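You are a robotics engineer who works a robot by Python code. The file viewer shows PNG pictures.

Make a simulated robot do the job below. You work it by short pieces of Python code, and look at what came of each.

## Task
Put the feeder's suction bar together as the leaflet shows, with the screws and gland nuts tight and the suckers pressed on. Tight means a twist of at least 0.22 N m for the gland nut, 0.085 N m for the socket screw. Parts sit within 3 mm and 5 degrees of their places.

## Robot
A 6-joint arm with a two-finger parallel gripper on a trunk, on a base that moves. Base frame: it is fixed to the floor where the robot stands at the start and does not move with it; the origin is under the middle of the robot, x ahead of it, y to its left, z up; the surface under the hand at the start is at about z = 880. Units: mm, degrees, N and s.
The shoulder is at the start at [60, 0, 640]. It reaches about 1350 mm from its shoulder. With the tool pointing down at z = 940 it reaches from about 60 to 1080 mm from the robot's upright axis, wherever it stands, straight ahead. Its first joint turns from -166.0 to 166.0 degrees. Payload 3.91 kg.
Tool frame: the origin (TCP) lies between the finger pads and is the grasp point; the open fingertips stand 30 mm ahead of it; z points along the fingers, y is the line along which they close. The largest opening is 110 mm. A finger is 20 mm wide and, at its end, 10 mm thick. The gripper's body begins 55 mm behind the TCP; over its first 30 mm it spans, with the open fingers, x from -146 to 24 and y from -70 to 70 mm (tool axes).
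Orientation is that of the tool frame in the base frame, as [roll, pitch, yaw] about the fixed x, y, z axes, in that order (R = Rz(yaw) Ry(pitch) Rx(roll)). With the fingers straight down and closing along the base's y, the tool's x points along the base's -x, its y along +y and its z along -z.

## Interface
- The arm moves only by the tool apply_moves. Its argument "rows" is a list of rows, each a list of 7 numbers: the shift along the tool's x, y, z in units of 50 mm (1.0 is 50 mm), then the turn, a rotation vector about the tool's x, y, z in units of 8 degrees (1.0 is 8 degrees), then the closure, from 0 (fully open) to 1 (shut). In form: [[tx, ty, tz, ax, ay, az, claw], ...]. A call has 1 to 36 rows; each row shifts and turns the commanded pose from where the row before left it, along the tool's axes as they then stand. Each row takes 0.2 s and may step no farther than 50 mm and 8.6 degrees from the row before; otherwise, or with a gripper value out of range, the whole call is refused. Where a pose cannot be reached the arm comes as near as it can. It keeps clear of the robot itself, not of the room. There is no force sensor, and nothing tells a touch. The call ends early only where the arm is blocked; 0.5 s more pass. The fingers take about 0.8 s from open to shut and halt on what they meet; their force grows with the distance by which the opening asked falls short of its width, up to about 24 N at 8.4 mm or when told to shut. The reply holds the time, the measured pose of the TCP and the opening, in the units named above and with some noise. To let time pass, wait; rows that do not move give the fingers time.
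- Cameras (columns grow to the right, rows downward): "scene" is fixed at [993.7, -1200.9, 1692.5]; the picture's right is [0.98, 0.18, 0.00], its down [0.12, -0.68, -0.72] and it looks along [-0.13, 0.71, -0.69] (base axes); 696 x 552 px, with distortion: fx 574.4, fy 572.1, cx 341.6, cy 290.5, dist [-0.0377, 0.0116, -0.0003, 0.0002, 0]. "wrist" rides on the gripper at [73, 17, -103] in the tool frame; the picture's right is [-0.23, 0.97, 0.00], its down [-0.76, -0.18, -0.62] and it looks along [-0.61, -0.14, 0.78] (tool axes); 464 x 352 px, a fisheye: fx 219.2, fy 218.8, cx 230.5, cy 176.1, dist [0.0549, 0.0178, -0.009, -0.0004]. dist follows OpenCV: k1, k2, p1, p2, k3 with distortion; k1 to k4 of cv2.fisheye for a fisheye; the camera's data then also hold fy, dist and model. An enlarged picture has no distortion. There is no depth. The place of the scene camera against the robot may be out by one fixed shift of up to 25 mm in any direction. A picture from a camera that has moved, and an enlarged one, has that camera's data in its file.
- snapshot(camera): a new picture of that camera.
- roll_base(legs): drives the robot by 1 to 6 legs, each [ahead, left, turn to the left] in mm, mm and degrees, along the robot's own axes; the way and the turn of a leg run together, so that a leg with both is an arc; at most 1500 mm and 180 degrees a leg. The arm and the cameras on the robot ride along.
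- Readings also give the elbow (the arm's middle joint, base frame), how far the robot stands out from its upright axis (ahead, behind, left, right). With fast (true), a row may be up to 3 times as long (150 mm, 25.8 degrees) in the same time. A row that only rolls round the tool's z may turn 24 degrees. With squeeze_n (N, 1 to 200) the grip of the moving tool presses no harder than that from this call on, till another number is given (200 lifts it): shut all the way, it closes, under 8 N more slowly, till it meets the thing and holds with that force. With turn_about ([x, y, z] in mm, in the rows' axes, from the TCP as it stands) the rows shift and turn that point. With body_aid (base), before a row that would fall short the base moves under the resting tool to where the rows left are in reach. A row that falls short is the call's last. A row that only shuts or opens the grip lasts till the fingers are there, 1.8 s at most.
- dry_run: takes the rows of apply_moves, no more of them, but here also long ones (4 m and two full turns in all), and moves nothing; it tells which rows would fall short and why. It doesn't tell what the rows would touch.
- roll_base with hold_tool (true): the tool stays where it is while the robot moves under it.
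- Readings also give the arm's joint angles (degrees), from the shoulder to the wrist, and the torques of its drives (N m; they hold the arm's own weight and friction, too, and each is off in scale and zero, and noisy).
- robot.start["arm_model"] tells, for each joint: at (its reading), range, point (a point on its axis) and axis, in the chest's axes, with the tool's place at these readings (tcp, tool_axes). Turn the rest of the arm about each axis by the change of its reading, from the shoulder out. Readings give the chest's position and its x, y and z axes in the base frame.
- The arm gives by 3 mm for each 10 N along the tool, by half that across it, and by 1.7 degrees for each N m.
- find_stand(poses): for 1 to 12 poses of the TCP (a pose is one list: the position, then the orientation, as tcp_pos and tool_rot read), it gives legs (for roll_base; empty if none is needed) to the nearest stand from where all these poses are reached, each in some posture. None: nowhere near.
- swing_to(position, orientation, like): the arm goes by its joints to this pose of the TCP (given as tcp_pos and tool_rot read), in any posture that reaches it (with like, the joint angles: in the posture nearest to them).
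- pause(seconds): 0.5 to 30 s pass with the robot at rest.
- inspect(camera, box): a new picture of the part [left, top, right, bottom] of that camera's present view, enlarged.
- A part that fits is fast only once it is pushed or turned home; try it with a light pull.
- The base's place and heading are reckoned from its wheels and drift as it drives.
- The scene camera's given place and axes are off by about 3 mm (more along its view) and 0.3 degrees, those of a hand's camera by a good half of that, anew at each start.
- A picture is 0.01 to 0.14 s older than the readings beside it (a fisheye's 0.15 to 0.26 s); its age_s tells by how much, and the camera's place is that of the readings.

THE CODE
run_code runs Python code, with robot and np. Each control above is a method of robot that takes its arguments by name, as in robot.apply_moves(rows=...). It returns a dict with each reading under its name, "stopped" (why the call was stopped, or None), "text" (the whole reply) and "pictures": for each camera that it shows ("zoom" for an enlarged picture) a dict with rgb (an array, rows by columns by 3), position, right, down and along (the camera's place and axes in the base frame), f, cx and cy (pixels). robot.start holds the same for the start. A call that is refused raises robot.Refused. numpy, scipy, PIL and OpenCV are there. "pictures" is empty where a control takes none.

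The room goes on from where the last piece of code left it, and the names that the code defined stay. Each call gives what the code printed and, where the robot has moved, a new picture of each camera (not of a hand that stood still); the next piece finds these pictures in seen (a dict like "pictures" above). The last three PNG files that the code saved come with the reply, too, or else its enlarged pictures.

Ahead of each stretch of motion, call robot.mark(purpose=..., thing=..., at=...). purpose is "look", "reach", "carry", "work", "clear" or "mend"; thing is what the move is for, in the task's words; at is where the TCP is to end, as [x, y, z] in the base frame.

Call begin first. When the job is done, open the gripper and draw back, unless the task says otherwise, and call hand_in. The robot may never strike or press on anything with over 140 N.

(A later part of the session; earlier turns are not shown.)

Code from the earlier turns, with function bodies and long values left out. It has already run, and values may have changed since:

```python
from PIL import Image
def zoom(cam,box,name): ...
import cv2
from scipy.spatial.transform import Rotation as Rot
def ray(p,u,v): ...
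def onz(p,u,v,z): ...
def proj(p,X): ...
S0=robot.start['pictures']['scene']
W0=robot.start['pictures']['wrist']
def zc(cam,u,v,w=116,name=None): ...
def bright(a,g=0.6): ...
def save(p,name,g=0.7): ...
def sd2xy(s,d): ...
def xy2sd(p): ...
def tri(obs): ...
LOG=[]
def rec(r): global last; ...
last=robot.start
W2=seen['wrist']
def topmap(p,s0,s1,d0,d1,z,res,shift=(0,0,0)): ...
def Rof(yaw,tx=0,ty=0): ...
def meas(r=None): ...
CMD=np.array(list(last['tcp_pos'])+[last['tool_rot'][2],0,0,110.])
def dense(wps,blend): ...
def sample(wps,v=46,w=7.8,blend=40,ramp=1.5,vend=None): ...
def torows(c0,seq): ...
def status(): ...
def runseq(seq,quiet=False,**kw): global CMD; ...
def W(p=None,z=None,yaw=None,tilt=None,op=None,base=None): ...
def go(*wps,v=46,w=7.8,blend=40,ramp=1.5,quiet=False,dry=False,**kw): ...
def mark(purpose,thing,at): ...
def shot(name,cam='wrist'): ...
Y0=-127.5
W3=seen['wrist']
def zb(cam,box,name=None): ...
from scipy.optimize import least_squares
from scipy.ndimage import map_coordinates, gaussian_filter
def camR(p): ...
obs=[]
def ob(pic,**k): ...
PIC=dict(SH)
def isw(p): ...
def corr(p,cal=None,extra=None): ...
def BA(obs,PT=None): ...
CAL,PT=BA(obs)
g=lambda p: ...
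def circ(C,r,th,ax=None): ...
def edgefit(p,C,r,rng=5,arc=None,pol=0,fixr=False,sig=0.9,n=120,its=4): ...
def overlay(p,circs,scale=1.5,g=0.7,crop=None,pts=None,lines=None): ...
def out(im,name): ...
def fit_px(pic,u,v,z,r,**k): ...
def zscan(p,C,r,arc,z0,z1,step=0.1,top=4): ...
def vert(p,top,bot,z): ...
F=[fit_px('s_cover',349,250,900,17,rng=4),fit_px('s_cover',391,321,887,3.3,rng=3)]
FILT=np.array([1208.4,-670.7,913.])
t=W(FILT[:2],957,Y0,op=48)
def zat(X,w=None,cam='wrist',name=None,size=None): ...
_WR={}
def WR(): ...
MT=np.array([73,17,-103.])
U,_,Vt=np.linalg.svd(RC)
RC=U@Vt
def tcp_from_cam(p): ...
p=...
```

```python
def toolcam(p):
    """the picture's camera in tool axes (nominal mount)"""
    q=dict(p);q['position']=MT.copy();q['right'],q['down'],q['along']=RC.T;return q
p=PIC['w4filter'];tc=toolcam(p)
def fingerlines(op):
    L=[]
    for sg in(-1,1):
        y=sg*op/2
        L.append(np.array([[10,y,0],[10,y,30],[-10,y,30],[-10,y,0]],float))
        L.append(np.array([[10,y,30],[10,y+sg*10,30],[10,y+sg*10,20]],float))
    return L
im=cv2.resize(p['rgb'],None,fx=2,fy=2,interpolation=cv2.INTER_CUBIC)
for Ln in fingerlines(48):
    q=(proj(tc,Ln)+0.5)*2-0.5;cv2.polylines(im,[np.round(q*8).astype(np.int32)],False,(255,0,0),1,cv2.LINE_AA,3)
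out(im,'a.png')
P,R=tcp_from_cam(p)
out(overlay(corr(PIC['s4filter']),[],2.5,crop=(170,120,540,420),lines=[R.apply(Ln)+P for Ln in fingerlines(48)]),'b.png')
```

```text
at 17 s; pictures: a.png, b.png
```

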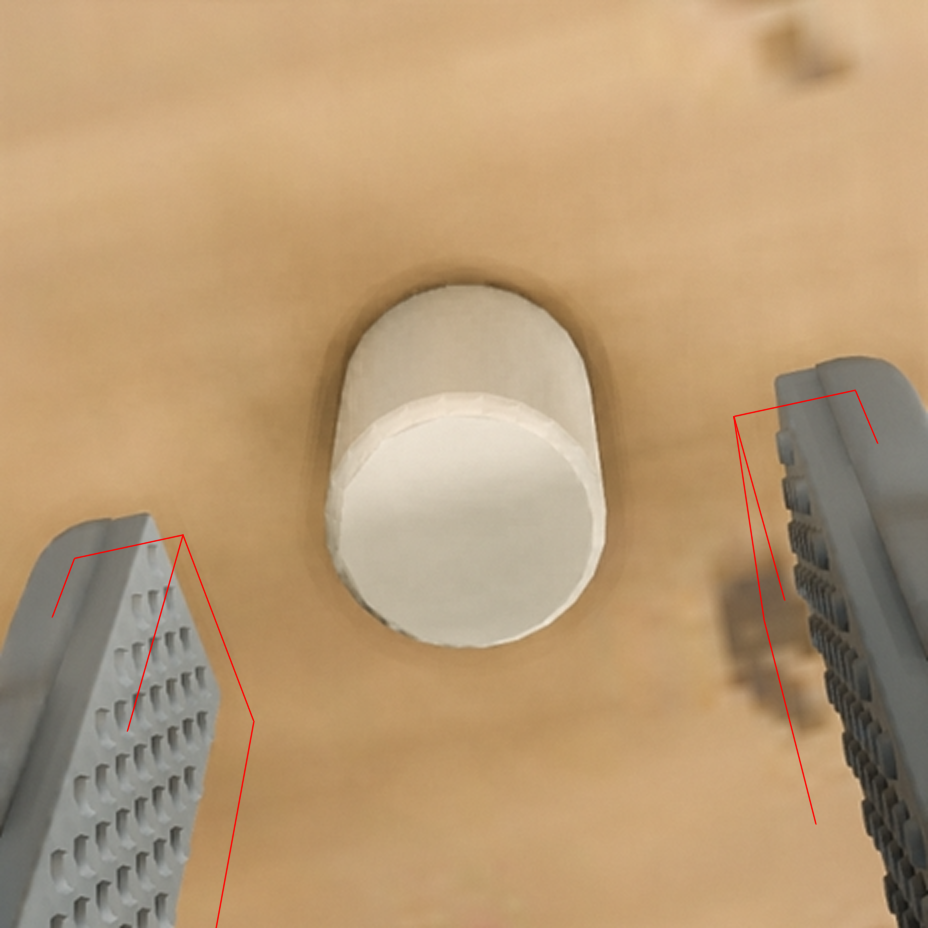

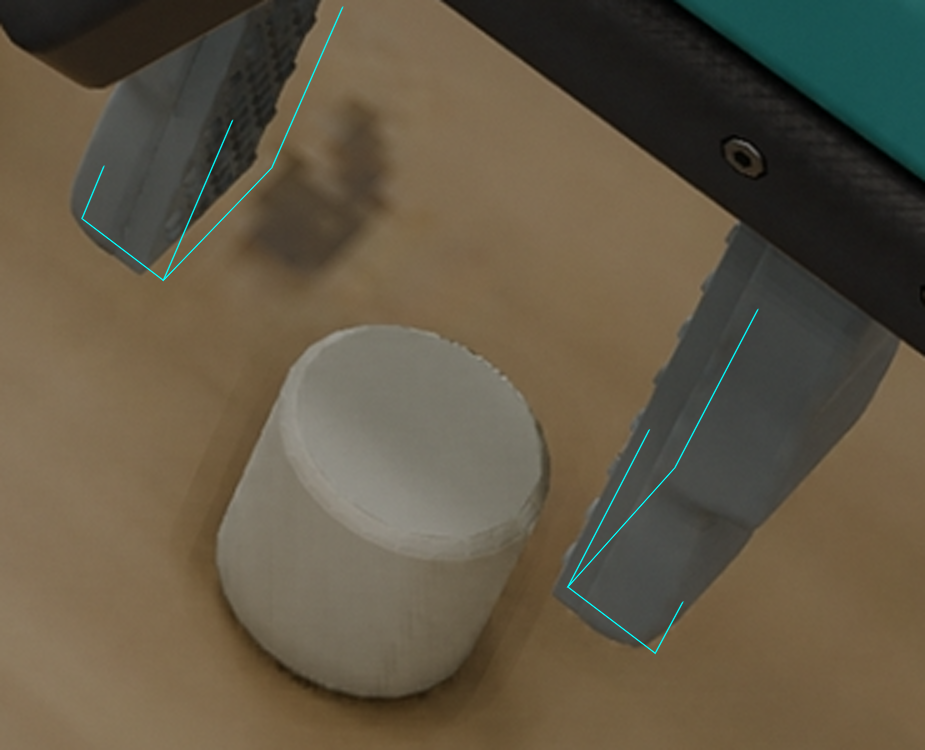

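```python
_WR.clear()
p=PIC['w4filter']=zat(FILT-[0,0,10],110);tc=toolcam(p);print(p['position'],p['age_s'])
im=cv2.resize(p['rgb'],None,fx=2,fy=2,interpolation=cv2.INTER_CUBIC)
for Ln in fingerlines(48):
    q=(proj(tc,Ln)+0.5)*2-0.5;cv2.polylines(im,[np.round(q*8).astype(np.int32)],False,(255,0,0),1,cv2.LINE_AA,3)
out(im,'a.png')
```

```text
[1147.4 -719.  1058.9] 0.229
at 17 s; pictures: a.png
```

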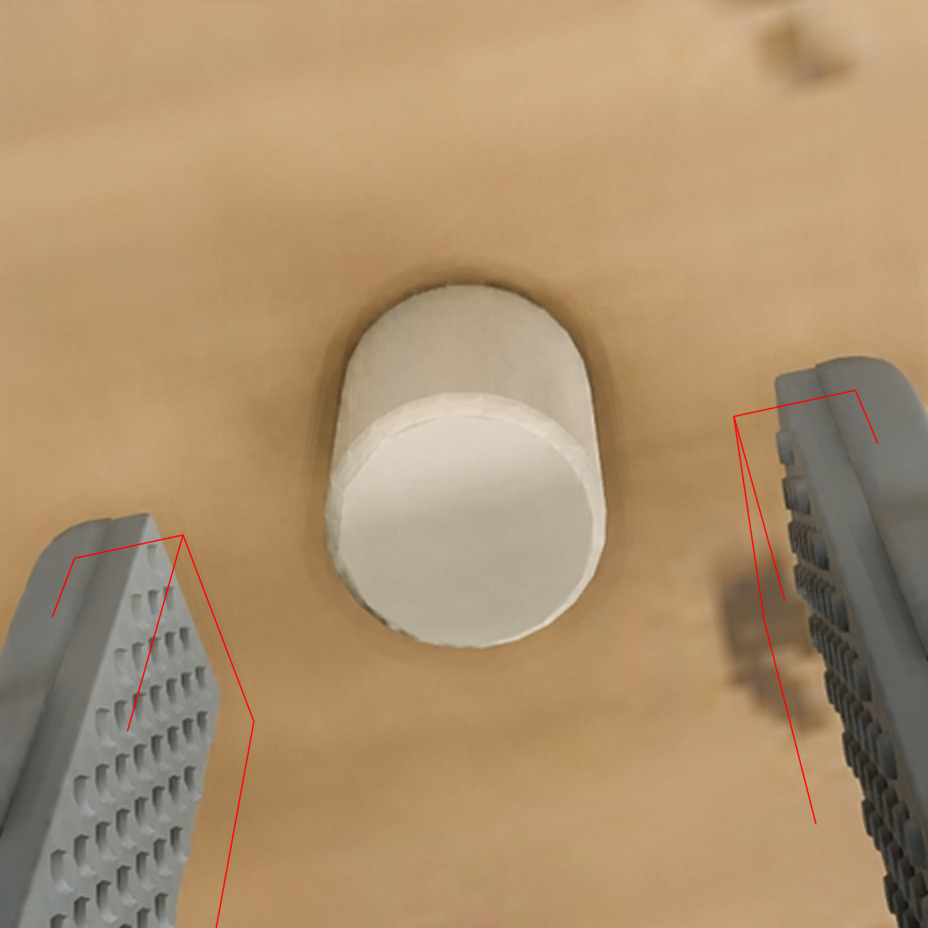

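```python
ims=[]
for p,op in [(W2,110),(W3,70),(WR(),48)]:
    tc=toolcam(p)
    im=cv2.resize(p['rgb'][90:230,110:360],None,fx=4,fy=4,interpolation=cv2.INTER_CUBIC)
    for Ln in fingerlines(op):
        q=(proj(tc,Ln)-[110,90]+0.5)*4-0.5;cv2.polylines(im,[np.round(q*8).astype(np.int32)],False,(255,0,0),1,cv2.LINE_AA,3)
    ims.append(im)
out(np.vstack(ims[:2]),'a.png');out(ims[2],'b.png')
```

```text
at 17 s; pictures: a.png, b.png
```

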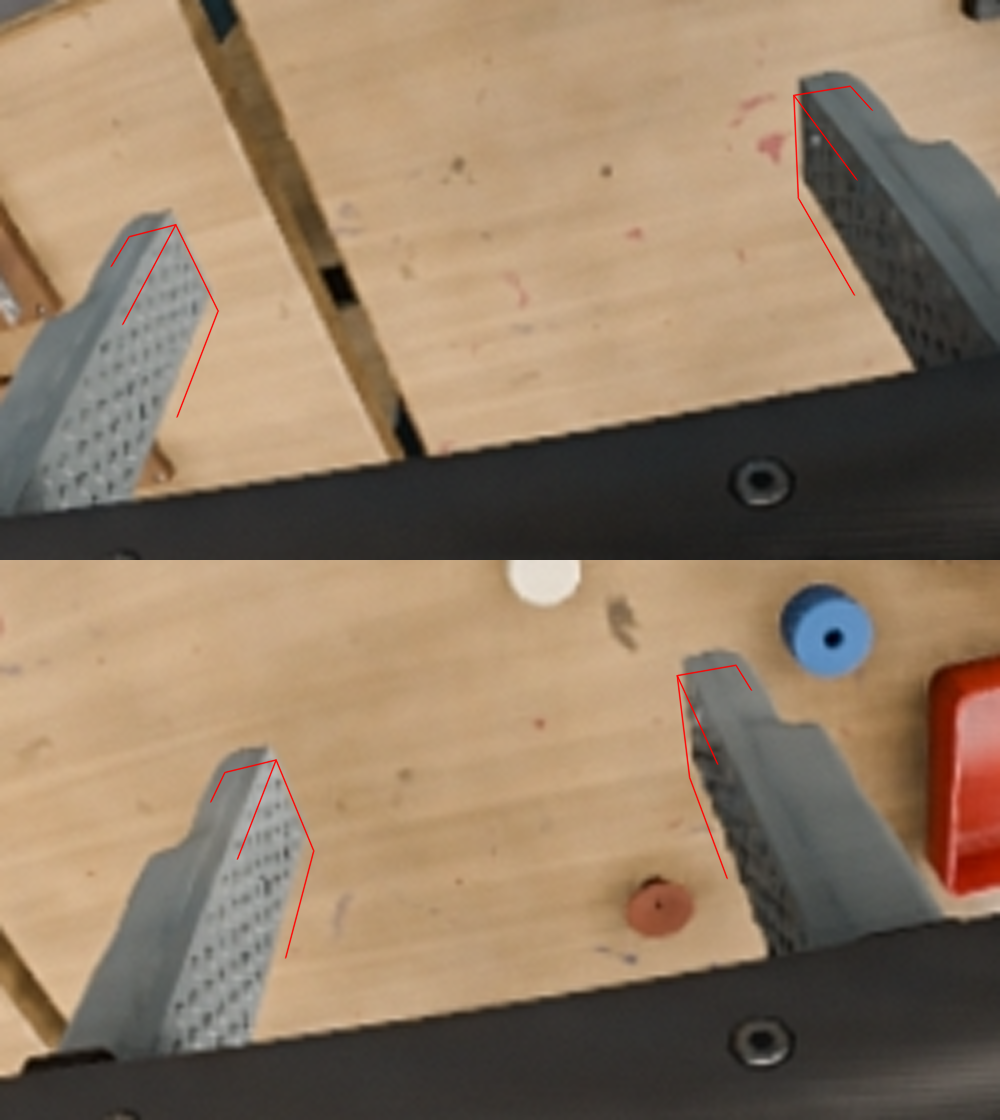

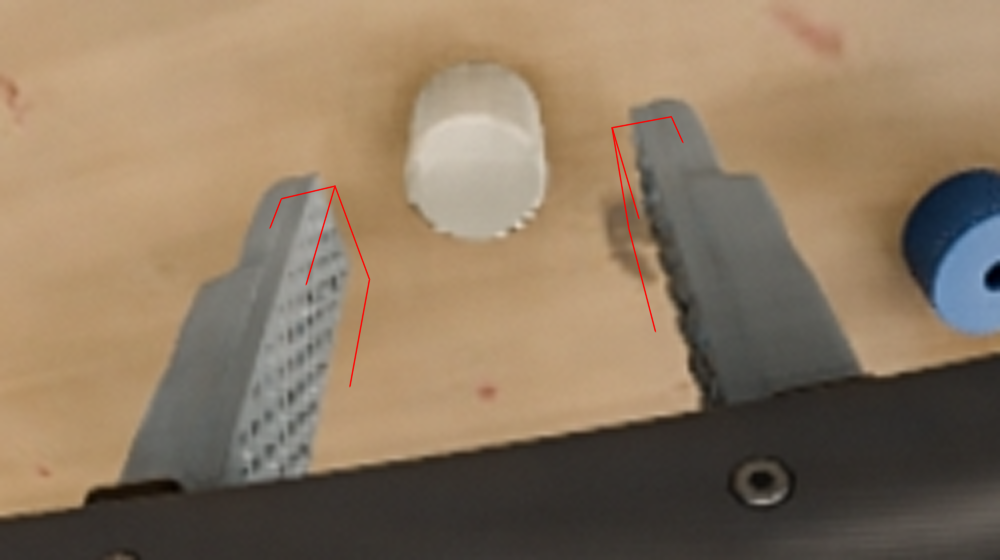

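```python
def settle():
    r=rec(robot.pause(seconds=0.5));LOG[-1]['cmd']=CMD.copy();return r
settle();status()
p=PIC['w4filter']=zat(FILT-[0,0,10],110);tc=toolcam(p);print(p['position'],p['age_s'],tcp_from_cam(p)[0])
PIC['w4nut3']=zc('wrist',365,36,66);PIC['w4nut2']=zc('wrist',357,155,60);PIC['w4plate']=zc('wrist',437,85,54)
PIC['w4fL']=zc('wrist',190,145,60);PIC['w4fR']=zc('wrist',268,128,60)
PIC['s4filter']=zat(FILT+[0,0,10],cam='scene')
ims=[]
for k in ['w4fL','w4fR']:
    p=PIC[k];tc=toolcam(p);im=p['rgb'].copy()
    for Ln in fingerlines(50):
        q=proj(tc,Ln);cv2.polylines(im,[np.round(q*8).astype(np.int32)],False,(255,0,0),1,cv2.LINE_AA,3)
    ims.append(im)
out(np.hstack(ims),'a.png')
out(overlay(PIC['s4filter'],[],2.5,g=0.55,crop=(170,120,540,420)),'b.png')
f=fit_px('w4filter',233,259,913,13.6)
```

```text
t 17.0 tcp [1203.2 -671.1  954.7] sd [885.22 313.59] meas-cmd [-5.2 -0.4 -2.3] rot [-0.16  0.12 -0.1 ] open 47.7 stop None
   J [17.0, 7.7, 0.0, 93.1, 0.0, 79.1, -18.7] T [1.18, -33.37, 0.29, -19.98, 0.11, -0.27, 0.0]
[1147.4 -718.9 1059. ] 0.208 [1205.27 -671.56  955.87]
w4filter C [1207.43 -671.38  913.  ] sd [888.75 315.95] r 13.38 inl 0.80 rms 0.32
at 17 s; pictures: scene, wrist, a.png, b.png
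```

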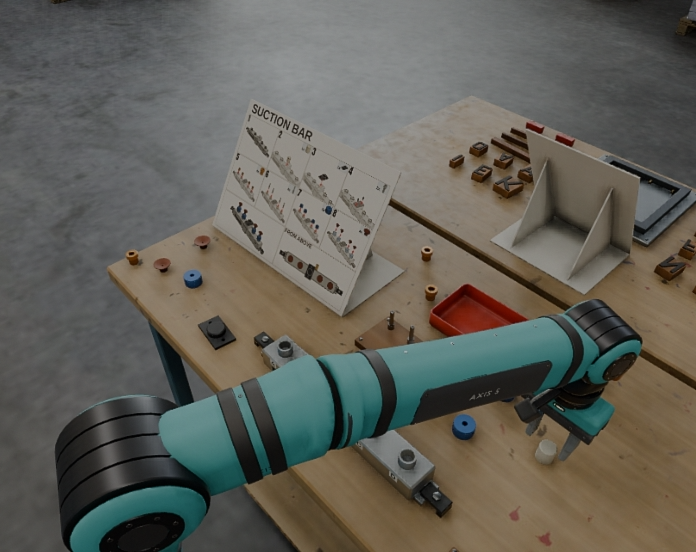

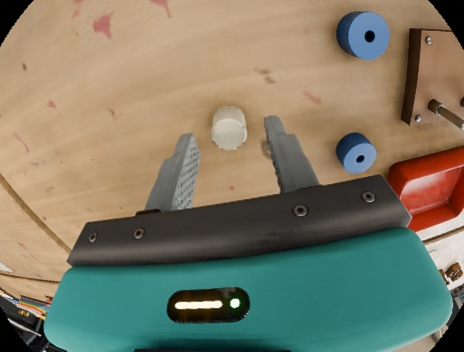

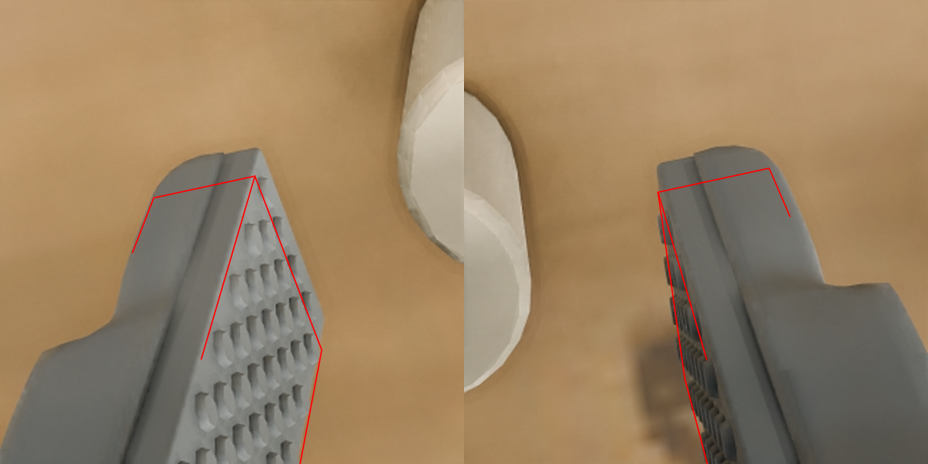

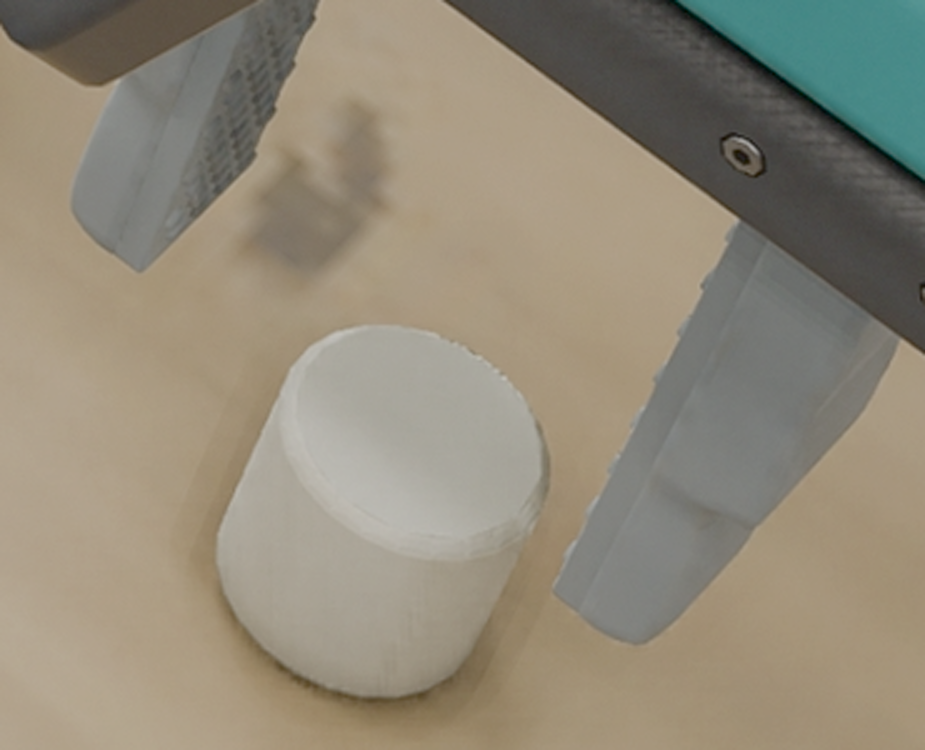

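```python
def coarse(p,C,r,px=14,arc=None,pol=0):
    img=np.stack([gaussian_filter(p['rgb'][...,k].astype(float),1.3) for k in range(3)],-1);img=255*(np.clip(img,1,255)/255)**0.7
    gy,gx=np.gradient(img,axis=(0,1))
    C=np.array(C,float);a0=np.arctan2(*(p['position']-C)[1::-1])
    if arc is None: th=a0+np.linspace(0,2*np.pi,60,endpoint=False)
    else:
        arcs=arc if hasattr(arc[0],'__len__') else [arc]
        th=a0+np.radians(np.concatenate([np.linspace(a,b,max(5,int(abs(b-a)/6))) for a,b in arcs]))
    q=proj(p,circ(C,r,th));t=proj(p,circ(C,r,th+1e-3))-q;t/=np.linalg.norm(t,axis=1)[:,None];N=np.stack([t[:,1],-t[:,0]],1)
    N*=np.sign((N*(q-proj(p,C))).sum(1))[:,None]
    g=np.arange(-px,px+1);DX,DY=np.meshgrid(g,g);H,Wd=img.shape[:2]
    u=np.round(q[:,0]+DX[...,None]).astype(int);v=np.round(q[:,1]+DY[...,None]).astype(int)
    ok=(u>=0)&(u<Wd)&(v>=0)&(v<H);u=np.clip(u,0,Wd-1);v=np.clip(v,0,H-1)
    G=gx[v,u]*N[:,0,None]+gy[v,u]*N[:,1,None]
    G=np.linalg.norm(G,axis=-1) if pol==0 else np.clip(pol*G.sum(-1)/1.73,0,None)
    sc=(np.sqrt(G)*ok).mean(-1);i=np.unravel_index(sc.argmax(),sc.shape)
    uv=proj(p,C)[0]+[DX[i],DY[i]]
    return onz(p,*uv,C[2])
def find(p,C,r,px=14,arc=None,pol=0,**k):
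    return edgefit(p,coarse(p,C,r,px,arc,pol),r,arc=arc,pol=pol,**{'rng':2.5,**k})
VIEW={}   # view -> dict(tcp,R (readings), pose (estimate))
PV={}     # picture -> view
def addview(name,pic,r):
    P1,R1=meas(r);P2,R2=tcp_from_cam(pic)
    P=(P1+P2)/2;R=Rot.from_rotvec((R2*R1.inv()).as_rotvec()*0.6)*R1
    VIEW[name]=dict(P0=P,R0=R,x=np.zeros(6),op=r['opening'],cmd=r.get('cmd',CMD.copy()))
addview('v2',W2,LOG[1]);addview('v3',W3,LOG[2]);addview('v4',PIC['w4filter'],last)
for k in PIC:
    if k[0]=='w': PV[k]='v'+k[1]
MX=np.zeros(6)
def vpose(v,x=None):
    V=VIEW[v];x=V['x'] if x is None else x
    return V['P0']+x[:3],Rot.from_rotvec(np.radians(x[3:])).as_matrix()@V['R0'].as_matrix()
def mount(mx=None):
    mx=MX if mx is None else mx
    return MT+mx[:3],Rot.from_rotvec(np.radians(mx[3:])).as_matrix()@RC
def cam(k):
    p=PIC[k]
    if k not in PV: return corr(p)
    P,R=vpose(PV[k]);mt,rc=mount();q=dict(p);q['position']=P+R@mt;q['right'],q['down'],q['along']=(R@rc).T;return q
def tcam(k):
    mt,rc=mount();q=dict(PIC[k]);q['position']=mt;q['right'],q['down'],q['along']=rc.T;return q
LM={k:v.copy() for k,v in PT.items()}
LR=dict(hF=(2.93,1),hR=(2.93,1),bore=(14.03,0),A=(10.15,0),B=(10.15,0),C=(10.15,0),D=(10.15,0),nut1=(17.77,0),nut2=(17.77,0),nut3=(17.77,0),bush1=(12.2,0),bush2=(12.2,0),bush3=(12.2,0))
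LM['A']=onz(corr(S0),285,346,941);LM['nut1']=onz(corr(S0),192,276,905);LM['bush1']=onz(corr(S0),132,254,910)
for k in 'BCD': LM[k][2]=941
OBS=[]
def auto(k,names=None,px=14,show=False):
    p=cam(k);got=[]
    for n in names or LR:
        r,pol=LR[n];uv=proj(p,LM[n])[0];H,Wd=p['rgb'].shape[:2]
        if (LM[n]-p['position'])@p['along']<20 or not(5<uv[0]<Wd-5 and 5<uv[1]<H-5): continue
        f=find(p,LM[n],r,px,pol=pol)
        if f is None: continue
        good=f['inl']>0.6 and abs(f['r']/r-1)<(0.04 if r>5 else 0.1)
        got.append('%s%s(r%.2f i%.2f d%.1f)'%('' if good else 'BAD ',n,f['r'],f['inl'],np.linalg.norm(f['C']-LM[n])))
        if good:
            OBS[:]=[o for o in OBS if not(o[0]==k and o[1]==n)];OBS.append((k,n,f['uv'],0.4))
    print(k,got)
for k in ['s_mid','s_AB','s_CD','s_nuts','s_bush23','s_left','w2mid','w2bar','w2plate','w3plate','w3nuts','w3bush','w3behind','w4nut2','w4nut3']: auto(k,px=16)
for k,n,uv in obs:
    if n[:2] in('st','sc','cF','cR'): OBS.append((k,n,uv,1.0))
OBS.append(('w4plate','st4',np.array([346,414.]),1.5))
TOBS=[('w4fL','v4',(10,-25,30),(260,148),1.5),('w4fL','v4',(-10,-25,30),(324,322),2.5),('w4fR','v4',(10,25,30),(195,163),1.5),
      ('s4filter','v4',(10,25,30),(225.7,228.1),1.),('s4filter','v4',(10,-25,30),(390.9,356.9),1.)]
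GROUPS=[['A','B','C','D'],['hF','hR','bore','cFL','cFR','cRR'],['nut1','nut2','nut3'],['bush1','bush2','bush3'],['st1','st2','st3','st4'],['sc1','sc2']]
RS=camR(S0);U,_,Vt=np.linalg.svd(RS);RS=U@Vt;PS=np.array(S0['position'],float)
def BA2(verbose=True):
    global MX
    names=sorted({o[1] for o in OBS});views=sorted(VIEW);ni={n:i for i,n in enumerate(names)};vi={v:i for i,v in enumerate(views)}
    nrm=lambda k,uv:[(uv[0]-PIC[k]['cx'])/PIC[k]['f'],(uv[1]-PIC[k]['cy'])/PIC[k]['f']]
    ci=np.array([vi[PV[o[0]]]+1 if o[0] in PV else 0 for o in OBS]+[vi[PV[o[0]]]+1 if o[0] in PV else 0 for o in TOBS])
    li=np.array([ni[o[1]] for o in OBS]);tv=np.array([vi[o[1]] for o in TOBS]);tp=np.array([o[2] for o in TOBS],float)
    uv=np.array([nrm(o[0],o[2]) for o in OBS]+[nrm(o[0],o[3]) for o in TOBS]);wt=np.array([PIC[o[0]]['f']/o[3] for o in OBS]+[PIC[o[0]]['f']/o[4] for o in TOBS])
    P0=np.array([VIEW[v]['P0'] for v in views]);R0=np.array([VIEW[v]['R0'].as_matrix() for v in views]);nv=len(views)
    G=[[ni[n] for n in g if n in ni] for g in GROUPS];G=[g for g in G if len(g)>1]
    Z0_=np.array([LM[n] for n in names])
    def f(x):
        s=x[:6];m=x[6:12];V=x[12:12+6*nv].reshape(-1,6);X=x[12+6*nv:].reshape(-1,3)
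        mt,rc=mount(m);P=P0+V[:,:3];R=Rot.from_rotvec(np.radians(V[:,3:])).as_matrix()@R0
        CP=np.vstack([PS+s[:3],P+R@mt]);CR=np.concatenate([(Rot.from_rotvec(np.radians(s[3:])).as_matrix()@RS)[None],R@rc])
        XX=np.vstack([X[li],P[tv]+np.einsum('nij,nj->ni',R[tv],tp)])
        c=np.einsum('nji,nj->ni',CR[ci],XX-CP[ci]);r=(c[:,:2]/c[:,2:]-uv)*wt[:,None]
        r=r/(1+(r**2).sum(1,keepdims=True)/9)**0.25
        return np.concatenate([r.ravel(),m[:3]/1.7,m[3:]/0.2,s[:3]/40,s[3:5]/0.35,s[5:]/3,(V[:,:3]/0.8).ravel(),(V[:,3:]/0.08).ravel()]+[(X[g,2]-X[g,2].mean())/0.05 for g in G]+[(X-Z0_).ravel()/30])
    x0=np.concatenate([CAL['s'],MX]+[VIEW[v]['x'] for v in views]+[Z0_.ravel()])
    s=least_squares(f,x0,method='lm');x=s.x
    CAL['s']=x[:6];MX=x[6:12]
    for v in views: VIEW[v]['x']=x[12+6*vi[v]:18+6*vi[v]]
    for n in names: LM[n]=x[12+6*nv:].reshape(-1,3)[ni[n]].copy()
    rr=s.fun[:2*len(ci)].reshape(-1,2);cov=np.sqrt(np.diag(np.linalg.inv(s.jac.T@s.jac)))
    print('scene',x[:6],'+-',cov[:6],'\nmount',MX,'+-',cov[6:12],'rms',np.sqrt((rr**2).mean()))
    for o,r_ in zip(OBS+TOBS,rr):
        if np.abs(r_).max()>2.5: print('  bad',o[0],o[1],r_)
    if verbose:
        for v in views: print(v,VIEW[v]['x'],vpose(v)[0])
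        for n in names: print(n,LM[n],xy2sd(LM[n]))
BA2()
```

```text
s_mid ['hF(r2.94 i1.00 d0.3)', 'hR(r2.93 i1.00 d0.1)', 'bore(r14.02 i1.00 d0.4)', 'B(r10.15 i0.99 d2.0)', 'C(r10.15 i0.93 d0.2)']
s_AB ['bore(r14.02 i1.00 d0.6)', 'A(r10.12 i1.00 d1.4)', 'B(r10.14 i1.00 d2.2)']
s_CD ['C(r10.16 i0.93 d0.2)', 'D(r10.15 i0.88 d0.3)']
s_nuts ['nut2(r17.58 i0.93 d0.1)', 'nut3(r17.78 i0.97 d0.2)']
s_bush23 ['bush2(r12.00 i0.93 d0.5)', 'bush3(r12.03 i0.82 d0.4)']
s_left ['nut1(r17.69 i0.97 d2.8)', 'bush1(r12.34 i0.93 d3.1)']
w2mid ['hF(r2.82 i1.00 d7.6)', 'hR(r2.78 i1.00 d7.8)', 'bore(r13.88 i1.00 d7.6)', 'B(r9.88 i0.91 d7.1)', 'C(r10.02 i1.00 d6.9)']
w2bar ['C(r10.03 i1.00 d7.0)', 'D(r10.05 i0.80 d6.5)']
w2plate ['hR(r2.84 i1.00 d7.7)', 'C(r9.98 i0.70 d6.9)', 'D(r10.10 i0.86 d6.4)', 'bush3(r12.19 i0.88 d10.3)']
w3plate ['hR(r2.79 i1.00 d4.3)', 'bore(r13.85 i0.71 d3.9)', 'C(r10.24 i0.99 d3.3)', 'D(r10.35 i0.85 d3.1)', 'BAD nut2(r17.43 i0.60 d0.8)', 'nut3(r17.79 i1.00 d1.6)']
w3nuts ['nut2(r17.28 i0.99 d1.2)', 'nut3(r17.71 i0.97 d1.2)']
w3bush ['bush2(r11.84 i0.94 d6.3)', 'bush3(r11.97 i0.85 d4.6)']
w3behind ['BAD bush2(r11.52 i0.57 d18.8)', 'bush3(r11.94 i1.00 d4.5)']
w4nut2 ['BAD nut2(r17.60 i0.39 d4.2)']
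w4nut3 ['nut3(r17.24 i0.83 d2.3)']
scene [-15.65  11.49   2.77  -0.06  -0.19   0.11] +- [2.11 1.65 2.1  0.12 0.14 0.12] 
mount [-1.45 -0.5  -2.11  0.07 -0.07  0.02] +- [0.35 0.29 0.44 0.1  0.12 0.11] rms 0.45495228585413905
  bad w2mid cRR [-2.98 -0.18]
v2 [ 0.07 -0.39  0.35  0.05  0.02 -0.  ] [ 1194.87 -1028.26  1239.06]
v3 [-0.32  0.44 -0.62 -0.05 -0.02 -0.03] [1203.79 -704.78 1140.78]
v4 [ 0.29 -0.07  0.33 -0.01 -0.01  0.02] [1204.52 -671.41  955.61]
A [ 764.98 -563.3   937.68] [471.93 132.35]
B [ 823.14 -607.4   937.68] [544.93 132.76]
C [ 937.96 -694.35  937.68] [688.95 133.68]
D [ 996.14 -738.4   937.68] [761.92 134.15]
bore [ 880.56 -650.9   942.63] [616.96 133.21]
bush1 [ 366.35 -344.5   905.22] [22.48 63.26]
bush2 [ 988.74 -216.14  905.22] [438.12 543.98]
bush3 [1006.32 -336.97  905.22] [525.62 458.82]
cFL [ 840.67 -667.39  942.63] [595.35  95.84]
cFR [ 875.32 -694.36  942.64] [639.26  95.54]
cRR [ 921.07 -634.28  942.64] [638.98 171.06]
hF [ 864.28 -672.5   942.63] [617.19 106.16]
hR [ 896.91 -629.46  942.63] [616.88 160.17]
nut1 [ 518.39 -383.02  901.46] [166.55 125.26]
nut2 [1150.79 -554.15  901.46] [772.45 374.47]
nut3 [1082.07 -641.77  901.46] [771.27 263.13]
sc1 [ 948.26 -520.18  908.2 ] [591.09 278.13]
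sc2 [ 988.16 -549.87  908.2 ] [640.83 278.86]
st1 [ 938.47 -449.44  939.59] [540.27 328.29]
st2 [ 978.34 -479.91  939.6 ] [590.44 328.39]
st3 [1018.09 -510.15  939.59] [640.38 328.6 ]
st4 [1058.35 -540.08  939.59] [690.55 329.36]
at 17 s; pictures: none, as the robot has not moved
```

```python
def multi(ks,C,r,arcs=None,px=14,**kw):
    ob_=[];fs=[]
    for i,k in enumerate(ks):
        p=cam(k);f=find(p,C,r,px,arc=None if arcs is None else arcs[i],**kw);fs.append(f);ob_.append(ray(p,*f['uv']))
        print('  ',k,f['C'],'r %.2f inl %.2f'%(f['r'],f['inl']))
    if len(ks)>1:
        X,res=tri(ob_);print('  tri',X,res);return X,fs
    return fs[0]['C'],fs
X,fs=multi(['w4filter','s_filter','w3filter'],[1210.5,-667,908.5],13.5,[(90,270)]*3,fixr=True)
X,fs=multi(['w4filter','s_filter','w3filter'],X+[0,0,1.5],12,[(-80,80)]*3,px=5)
print(zscan(cam('s_filter'),X,13.5,(-40,40),870,895))
out(np.hstack([overlay(cam('w4filter'),[(X,12),(X-[0,0,1.5],13.5),(X-[0,0,28.5],13.5)],2,crop=(130,120,340,340)),overlay(cam('s_filter'),[(X,12),(X-[0,0,1.5],13.5),(X-[0,0,28.5],13.5)],2,crop=(240,170,450,390))]),'a.png')
```

```text
w4filter [1210.83 -667.88  908.5 ] r 13.50 inl 0.83
   s_filter [1210.44 -667.38  908.5 ] r 13.50 inl 0.88
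   w3filter [1210.77 -668.07  908.5 ] r 13.50 inl 0.80
  tri [1210.27 -668.35  909.89] [0.02, 0.24, 0.25]
   w4filter [1210.2  -668.64  911.39] r 12.29 inl 0.70
   s_filter [1208.39 -670.67  911.39] r 12.40 inl 0.62
   w3filter [1207.63 -668.5   911.39] r 11.37 inl 0.30
  tri [1209.06 -668.71  910.18] [1.53, 0.98, 1.32]
[(874.9, 5.5), (880.0, 25.2), (882.3, 35.4), (888.9, 1.8)]
at 17 s; pictures: a.png
```

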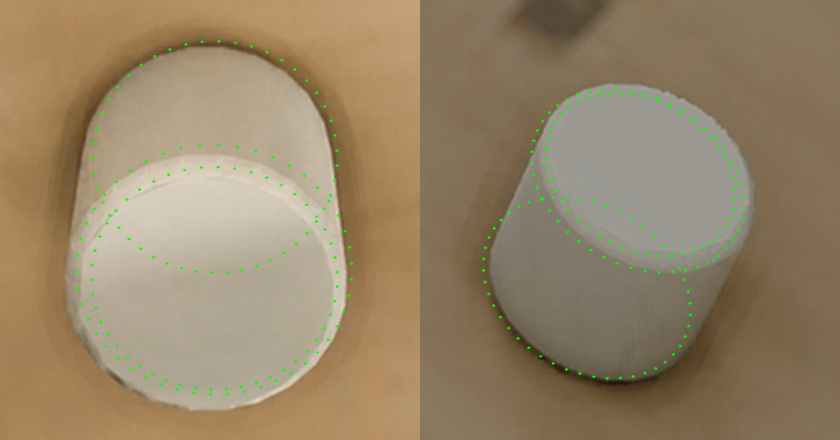

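```python
_sample=sample
def sample(wps,*a,**k):
    seq=_sample(wps,*a,**k)
    # the opening steps at once to that of the waypoint ahead
    ops=[w[6] for w in wps];j=0;cur=ops[0]
    ch=[(ops[i],ops[i+1]) for i in range(len(ops)-1) if ops[i]!=ops[i+1]]
    raw=seq[:,6].copy();started=False
    for i in range(len(seq)):
        if j<len(ch):
            a_,b_=ch[j];fr=(raw[i]-a_)/(b_-a_)
            if fr>0.02: cur=b_
            if fr>0.98: j+=1
        seq[i,6]=cur
    seq[-1,6]=ops[-1]
    return seq
def plan(*wps,start=None,v=46,w=7.8,blend=40,ramp=1.5):
    return sample([CMD if start is None else start]+list(wps),v,w,blend,ramp)
def grip(q,op=0): 
    q=q.copy();q[6]=op;return q[None]
def rebase(v):
    P,R=vpose(v);print('rebase',P-CMD[:3]);CMD[:3]=P
rebase('v4')
g_=W([1210.3,-668.4,933.5])
mark('reach','filter',g_)
s1=plan(W([1210.3,-668.4,950]),g_,v=20,blend=8)
runseq(np.vstack([s1,g_[None],grip(g_)]))
print(last['opening'])
if 22<last['opening']<29:
    h=W(LM['bore'][:2],1002)
    mark('carry','filter',h)
    go(W(z=1025),W(LM['bore'][:2],1025),h,blend=[60,15]);settle();status()
    PIC['w5']=zat(LM['bore']+[0,0,12],100,name='a.png');PIC['s5']=zat(LM['bore']+[0,0,10],cam='scene',name='b.png')
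```

```text
rebase [-3.88 -0.71 -1.39]
t 18.5 tcp [1210.5 -667.3  935.4] sd [888.7  321.05] meas-cmd [0.2 1.1 1.9] rot [-0.18  0.26 -0.1 ] open 26.2 stop None
   J [17.0, 8.6, 0.0, 94.1, 0.0, 77.2, -18.7] T [1.68, -34.01, 0.24, -19.99, 0.15, -0.26, -0.05]
26.2
Traceback (most recent call last):
  File "code13", line 70, in go
    seq=sample([CMD]+list(wps),v,w,blend,ramp)
  File "code29", line 4, in sample
    seq=_sample(wps,*a,**k)
  File "code13", line 24, in sample
    P=dense([np.array(x,float) for x in wps],blend)
  File "code13", line 13, in dense
    if i<len(wps)-1 and blend>0:
                        ^^^^^^^
TypeError: '>' not supported between instances of 'list' and 'int'
at 19 s; pictures: scene, wrist
```

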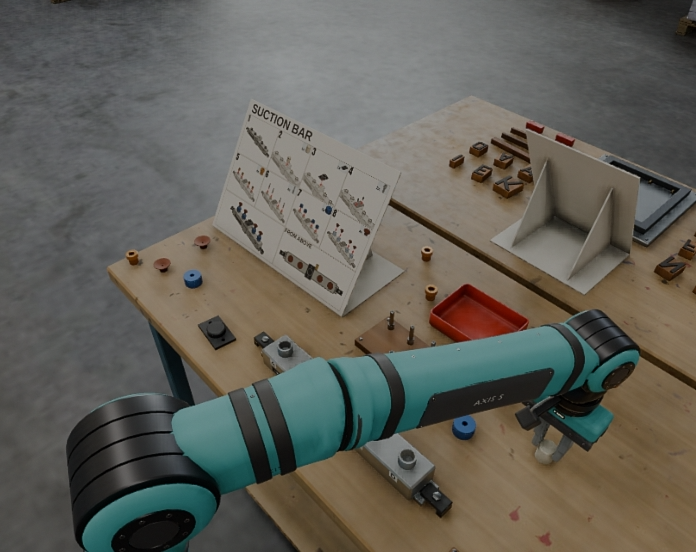

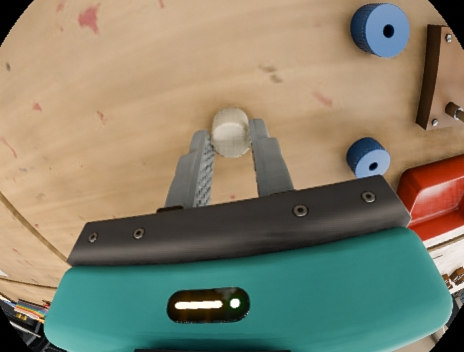

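```python
def dense(wps,blend):
    pts=[wps[0]]
    for i in range(1,len(wps)):
        a=pts[-1];b=wps[i]
        bl=0
        if i<len(wps)-1: bl=blend[i-1] if hasattr(blend,'__len__') else blend
        if bl>0:
            c=wps[i+1];la=np.linalg.norm((b-wps[i-1])[:3])+1e-6;lc=np.linalg.norm((c-b)[:3])+1e-6
            fa=min(0.5 if i>1 else 0.9,bl/la);fc=min(0.5 if i<len(wps)-2 else 0.9,bl/lc)
            p0=b+(wps[i-1]-b)*fa;p2=b+(c-b)*fc
            for t in np.linspace(0,1,30)[1:]: pts.append(a+(p0-a)*t)
            for t in np.linspace(0,1,30)[1:]: pts.append((1-t)**2*p0+2*t*(1-t)*b+t*t*p2)
        else:
            for t in np.linspace(0,1,30)[1:]: pts.append(a+(b-a)*t)
    return np.array(pts)
def wz(k,v,X,w=78,name=None):
    PIC[k]=zat(np.array(X,float),w,name=name);PV[k]=v
    if v not in VIEW: addview(v,PIC[k],last)
    return PIC[k]
def sz(k,X,name=None,w=116):
    PIC[k]=zat(np.array(X,float),w,cam='scene',name=name);return PIC[k]
wz('w5f','v5',[1210.3,-668.4,900],90,'a.png');sz('s5f',[1210.3,-668.4,905],'b.png')
wz('w5n3','v5',LM['nut3'],60);wz('w5n2','v5',LM['nut2'],60)
print(VIEW['v5']['P0'],CMD)
X,fs=multi(['w5f','s5f'],[1210.3,-668.4,882],13.3,[(-50,50)]*2,fixr=True,px=8)
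auto('w5n3');auto('w5n2');BA2(False);print(vpose('v5')[0])
```

```text
[1210.92 -667.88  935.33] [1210.3 -668.4  933.5 -127.5    0.     0.     0. ]
   w5f [1210.43 -668.26  882.  ] r 13.30 inl 0.88
   s5f [1209.74 -668.83  882.  ] r 13.30 inl 1.00
  tri [1210.37 -668.1   881.1 ] [0.36, 0.36]
w5n3 ['nut3(r17.89 i0.81 d1.2)']
w5n2 ['nut2(r17.74 i0.72 d1.2)']
scene [-16.09  11.29   2.59  -0.03  -0.23   0.09] +- [2.06 1.61 2.05 0.11 0.14 0.12] 
mount [-1.35 -0.44 -2.06  0.09 -0.11  0.03] +- [0.33 0.28 0.44 0.1  0.11 0.11] rms 0.44717704078796205
  bad w2mid cRR [-3.   -0.17]
[1210.28 -668.16  935.28]
at 19 s; pictures: a.png, b.png
```

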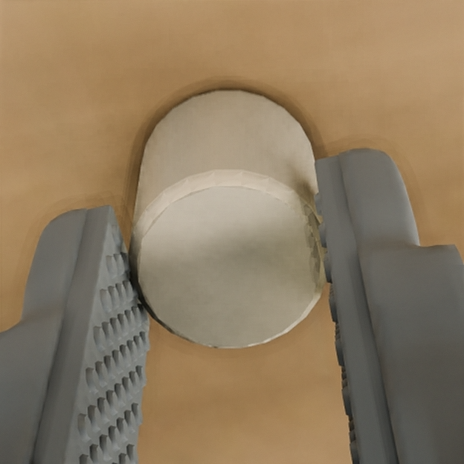

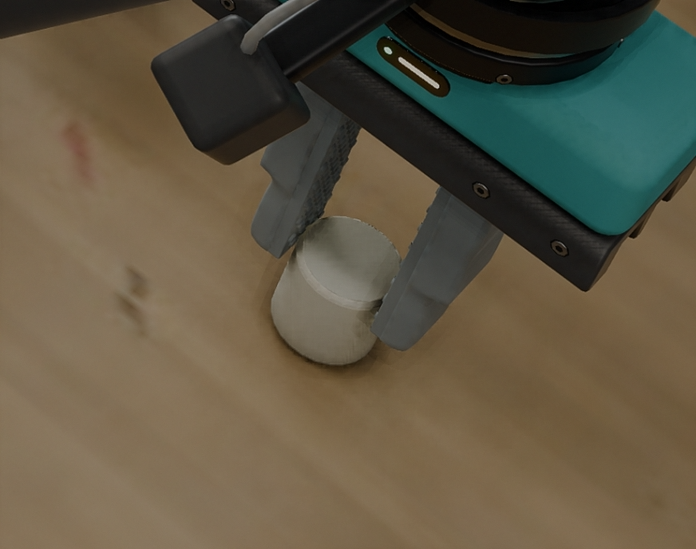

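```python
h=W(LM['bore'][:2],1003)
mark('carry','filter',h)
go(W(z=1025),W(LM['bore'][:2],1025),h,blend=[60,15],quiet=True);settle();status()
wz('w6','v6',LM['bore']+[0,0,12],100,name='a.png');sz('s6',LM['bore']+[0,0,10],name='b.png')
wz('w6B','v6',LM['B'],56);wz('w6C','v6',LM['C'],56);wz('w6hF','v6',LM['hF'],60)
```

```text
t 22.2 tcp [ 880.5 -651.3 1005.7] sd [617.16 132.85] meas-cmd [-0.31 -0.76  2.7 ] rot [-0.24  0.18 -0.1 ] open 26.2 stop None
   J [-8.2, -13.1, 0.0, 109.5, 0.0, 83.6, 6.5] T [0.87, -12.69, 0.13, -20.19, 0.03, -0.4, 0.04]
at 22 s; pictures: scene, wrist, a.png, b.png
```

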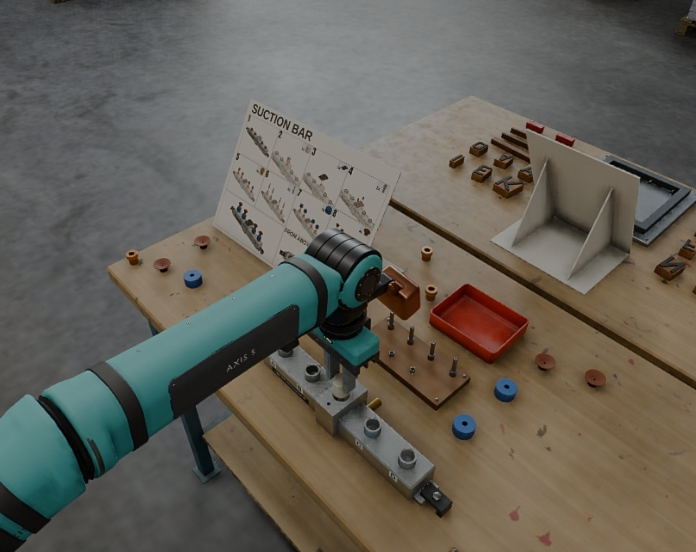

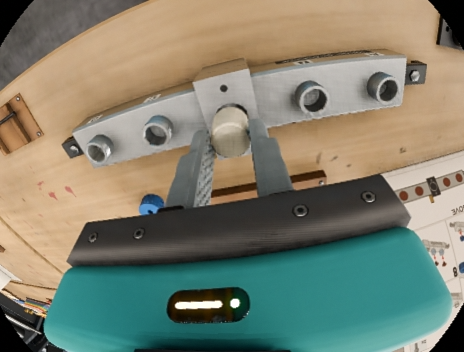

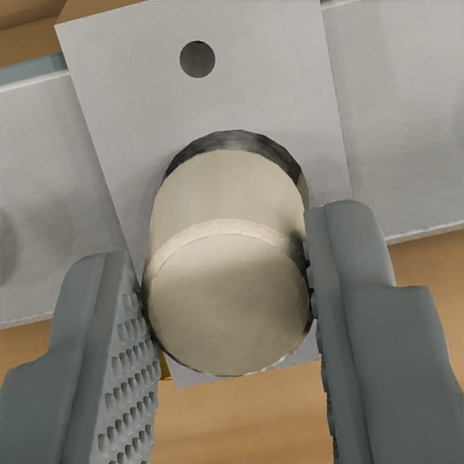

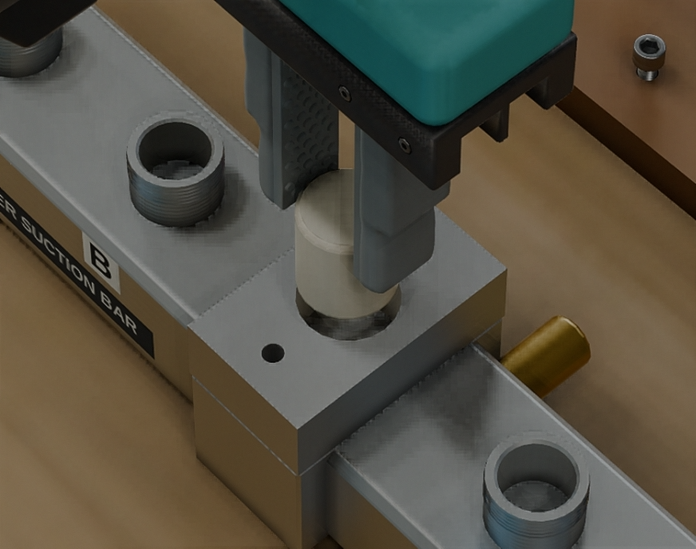

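```python
wz('w6A','v6',LM['A'],48);wz('w6D','v6',LM['D'],48)
PIC['w6key']=zc('wrist',16,122,50,'c.png');PV['w6key']='v6'
for k in ['w6A','w6B','w6C','w6D']: auto(k,[k[2:]],px=20)
auto('w6hF',['hF'],px=20)
BA2(False);P,R=vpose('v6');print('v6',P,VIEW['v6']['x'],Rot.from_matrix(R).as_euler('xyz',degrees=True))
C0=P+R@[0,0,54]
X,fs=multi(['w6','s6'],C0,13.3,[(-70,70),(-75,45)],fixr=True,px=5)
print('off',X-LM['bore'],'in hand',R.T@(X-P))
out(np.hstack([overlay(cam('w6'),[(X,13.3),(LM['bore'],14.03)],2.2,crop=(125,100,335,320)),overlay(cam('s6'),[(X,13.3),(LM['bore'],14.03)],2.2,crop=(240,150,450,370))]),'a.png')
```

```text
Traceback (most recent call last):
  File "code32", line 3, in <module>
    PIC['w6key']=zc('wrist',16,122,50,'c.png');PV['w6key']='v6'
                 ~~^^^^^^^^^^^^^^^^^^^^^^^^^^^
  File "code6", line 6, in zc
    r=robot.inspect(camera=cam,box=[float(b) for b in box])
Refused: -9.0 is not a number from 0 to 464
at 22 s; pictures: 094_zoom.png, 095_zoom.png
```

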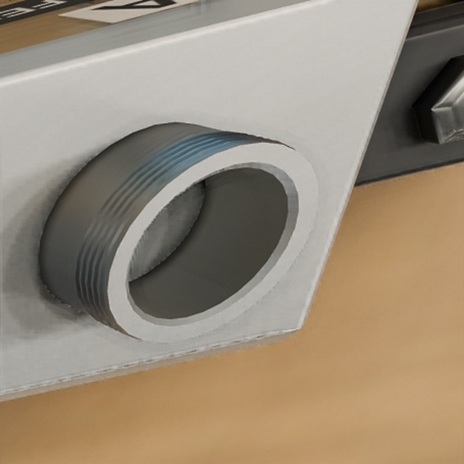

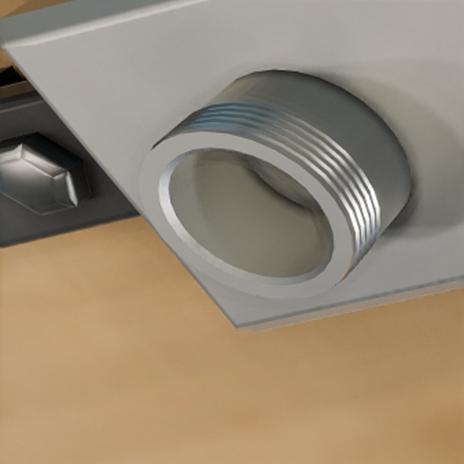

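```python
def zc(cam,u,v,w=116,name=None):
    h=w*549/696 if cam=='scene' else w
    Wd,H=(696,552) if cam=='scene' else (464,352)
    box=[max(0,u-w/2),max(0,v-h/2),min(Wd,u+w/2),min(H,v+h/2)]
    p=robot.inspect(camera=cam,box=[float(b) for b in box])['pictures']['zoom']
    if name: Image.fromarray(p['rgb']).save(name)
    return p
PIC['w6key']=zc('wrist',16,122,44,'c.png');PV['w6key']='v6'
for k in ['w6A','w6B','w6C','w6D']: auto(k,[k[2:]],px=20)
auto('w6hF',['hF'],px=20)
BA2(False);P,R=vpose('v6');print('v6',P,VIEW['v6']['x'],Rot.from_matrix(R).as_euler('xyz',degrees=True))
C0=P+R@[0,0,54]
X,fs=multi(['w6','s6'],C0,13.3,[(-70,70),(-75,45)],fixr=True,px=5)
print('off',X-LM['bore'],'in hand',R.T@(X-P))
out(np.hstack([overlay(cam('w6'),[(X,13.3),(LM['bore'],14.03)],2.2,crop=(125,100,335,320)),overlay(cam('s6'),[(X,13.3),(LM['bore'],14.03)],2.2,crop=(240,150,450,370))]),'a.png')
```

```text
w6A ['A(r10.25 i0.95 d0.3)']
w6B ['B(r10.25 i0.88 d0.3)']
w6C ['C(r10.26 i0.78 d0.1)']
w6D ['D(r10.30 i0.83 d0.4)']
w6hF ['hF(r3.06 i1.00 d0.3)']
scene [-15.61  11.26   3.48  -0.05  -0.18   0.09] +- [1.69 1.47 1.65 0.1  0.11 0.09] 
mount [-1.41 -0.58 -2.12  0.03 -0.08  0.04] +- [0.32 0.22 0.43 0.07 0.1  0.09] rms 0.444351983940225
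  bad w2mid cRR [-3.01 -0.17]
v6 [ 880.66 -651.33 1006.13] [ 0.04  0.01  0.01  0.04  0.04 -0.  ] [ 179.98   -0.33 -127.59]
   w6 [ 880.34 -651.92  952.13] r 13.30 inl 0.50
   s6 [ 879.96 -651.16  952.13] r 13.30 inl 0.88
  tri [ 880.04 -652.14  953.3 ] [0.14, 0.14]
off [-0.53 -1.77 10.82] in hand [ 0.71 -0.02 52.84]
at 22 s; pictures: c.png, a.png
```

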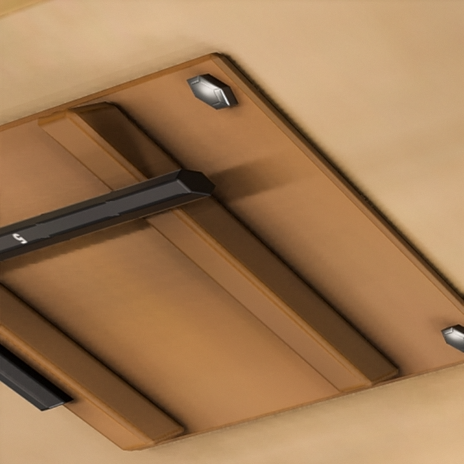

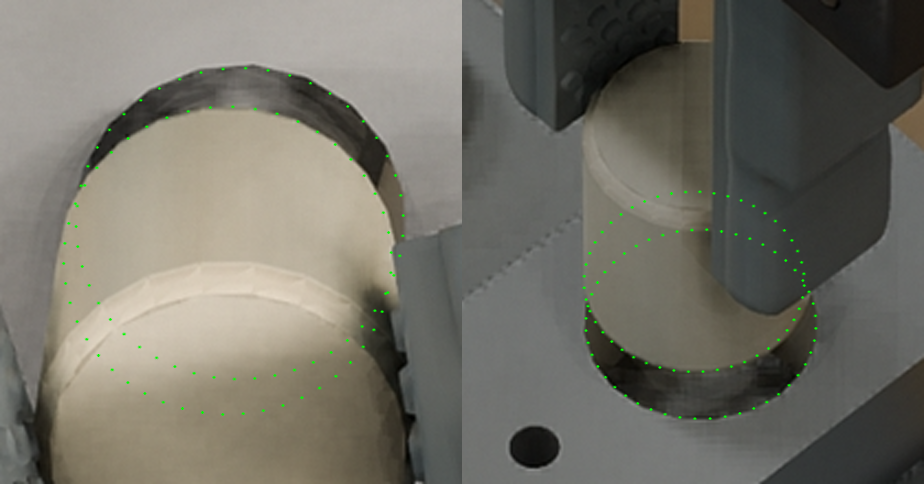

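```python
rebase('v6');CMD[4:6]=[-0.18,0.22]
xy=CMD[:2]+[0.2,1.3]
t=W(xy,973,tilt=[0,0])
mark('work','filter',t)
go(W(xy,1001,tilt=[0,0]),t,v=8,blend=2,quiet=True);settle();status()
wz('w7','v7',LM['bore']+[0,0,5],100,name='a.png');sz('s7',LM['bore']+[0,0,10],name='b.png')
def locate(v,names,px=20,w=50):
    for n in names:
        k='w'+v[1:]+n;wz(k,v,LM[n],w);auto(k,[n],px=px)
    BA2(False);P,R=vpose(v);print(v,P,'cmd',P-CMD[:3],VIEW[v]['x'],Rot.from_matrix(R).as_euler('xyz',degrees=True));return P,R
P,R=locate('v7',['A','B','C','D','hF'])
```

```text
rebase [-0.16 -0.79  3.13]
t 24.4 tcp [ 880.4 -650.1  975.5] sd [616.35 133.75] meas-cmd [-0.46 -0.07  2.5 ] rot [ 0.3 -0.1  0. ] open 26.2 stop None
   J [-8.2, -12.9, 0.0, 112.5, 0.0, 80.0, 6.5] T [1.46, -9.68, 0.18, -18.87, -0.08, -1.16, 0.01]
w7A ['A(r10.26 i0.97 d1.3)']
w7B ['B(r10.23 i0.89 d1.2)']
w7C ['C(r10.26 i0.80 d1.3)']
w7D ['D(r10.21 i0.88 d1.4)']
w7hF ['hF(r3.06 i1.00 d1.2)']
scene [-15.92  11.02   4.12  -0.06  -0.18   0.08] +- [1.6  1.43 1.54 0.1  0.1  0.09] 
mount [-1.43 -0.56 -2.15  0.03 -0.07  0.05] +- [0.32 0.21 0.43 0.06 0.1  0.08] rms 0.4435473679261821
  bad w2mid cRR [-3.01 -0.16]
v7 [ 881.31 -649.78  975.36] cmd [0.45 0.25 2.36] [ 0.73 -0.31 -0.01 -0.03 -0.01 -0.02] [ 179.91    0.24 -127.56]
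at 24 s; pictures: scene, wrist, a.png, b.png
```

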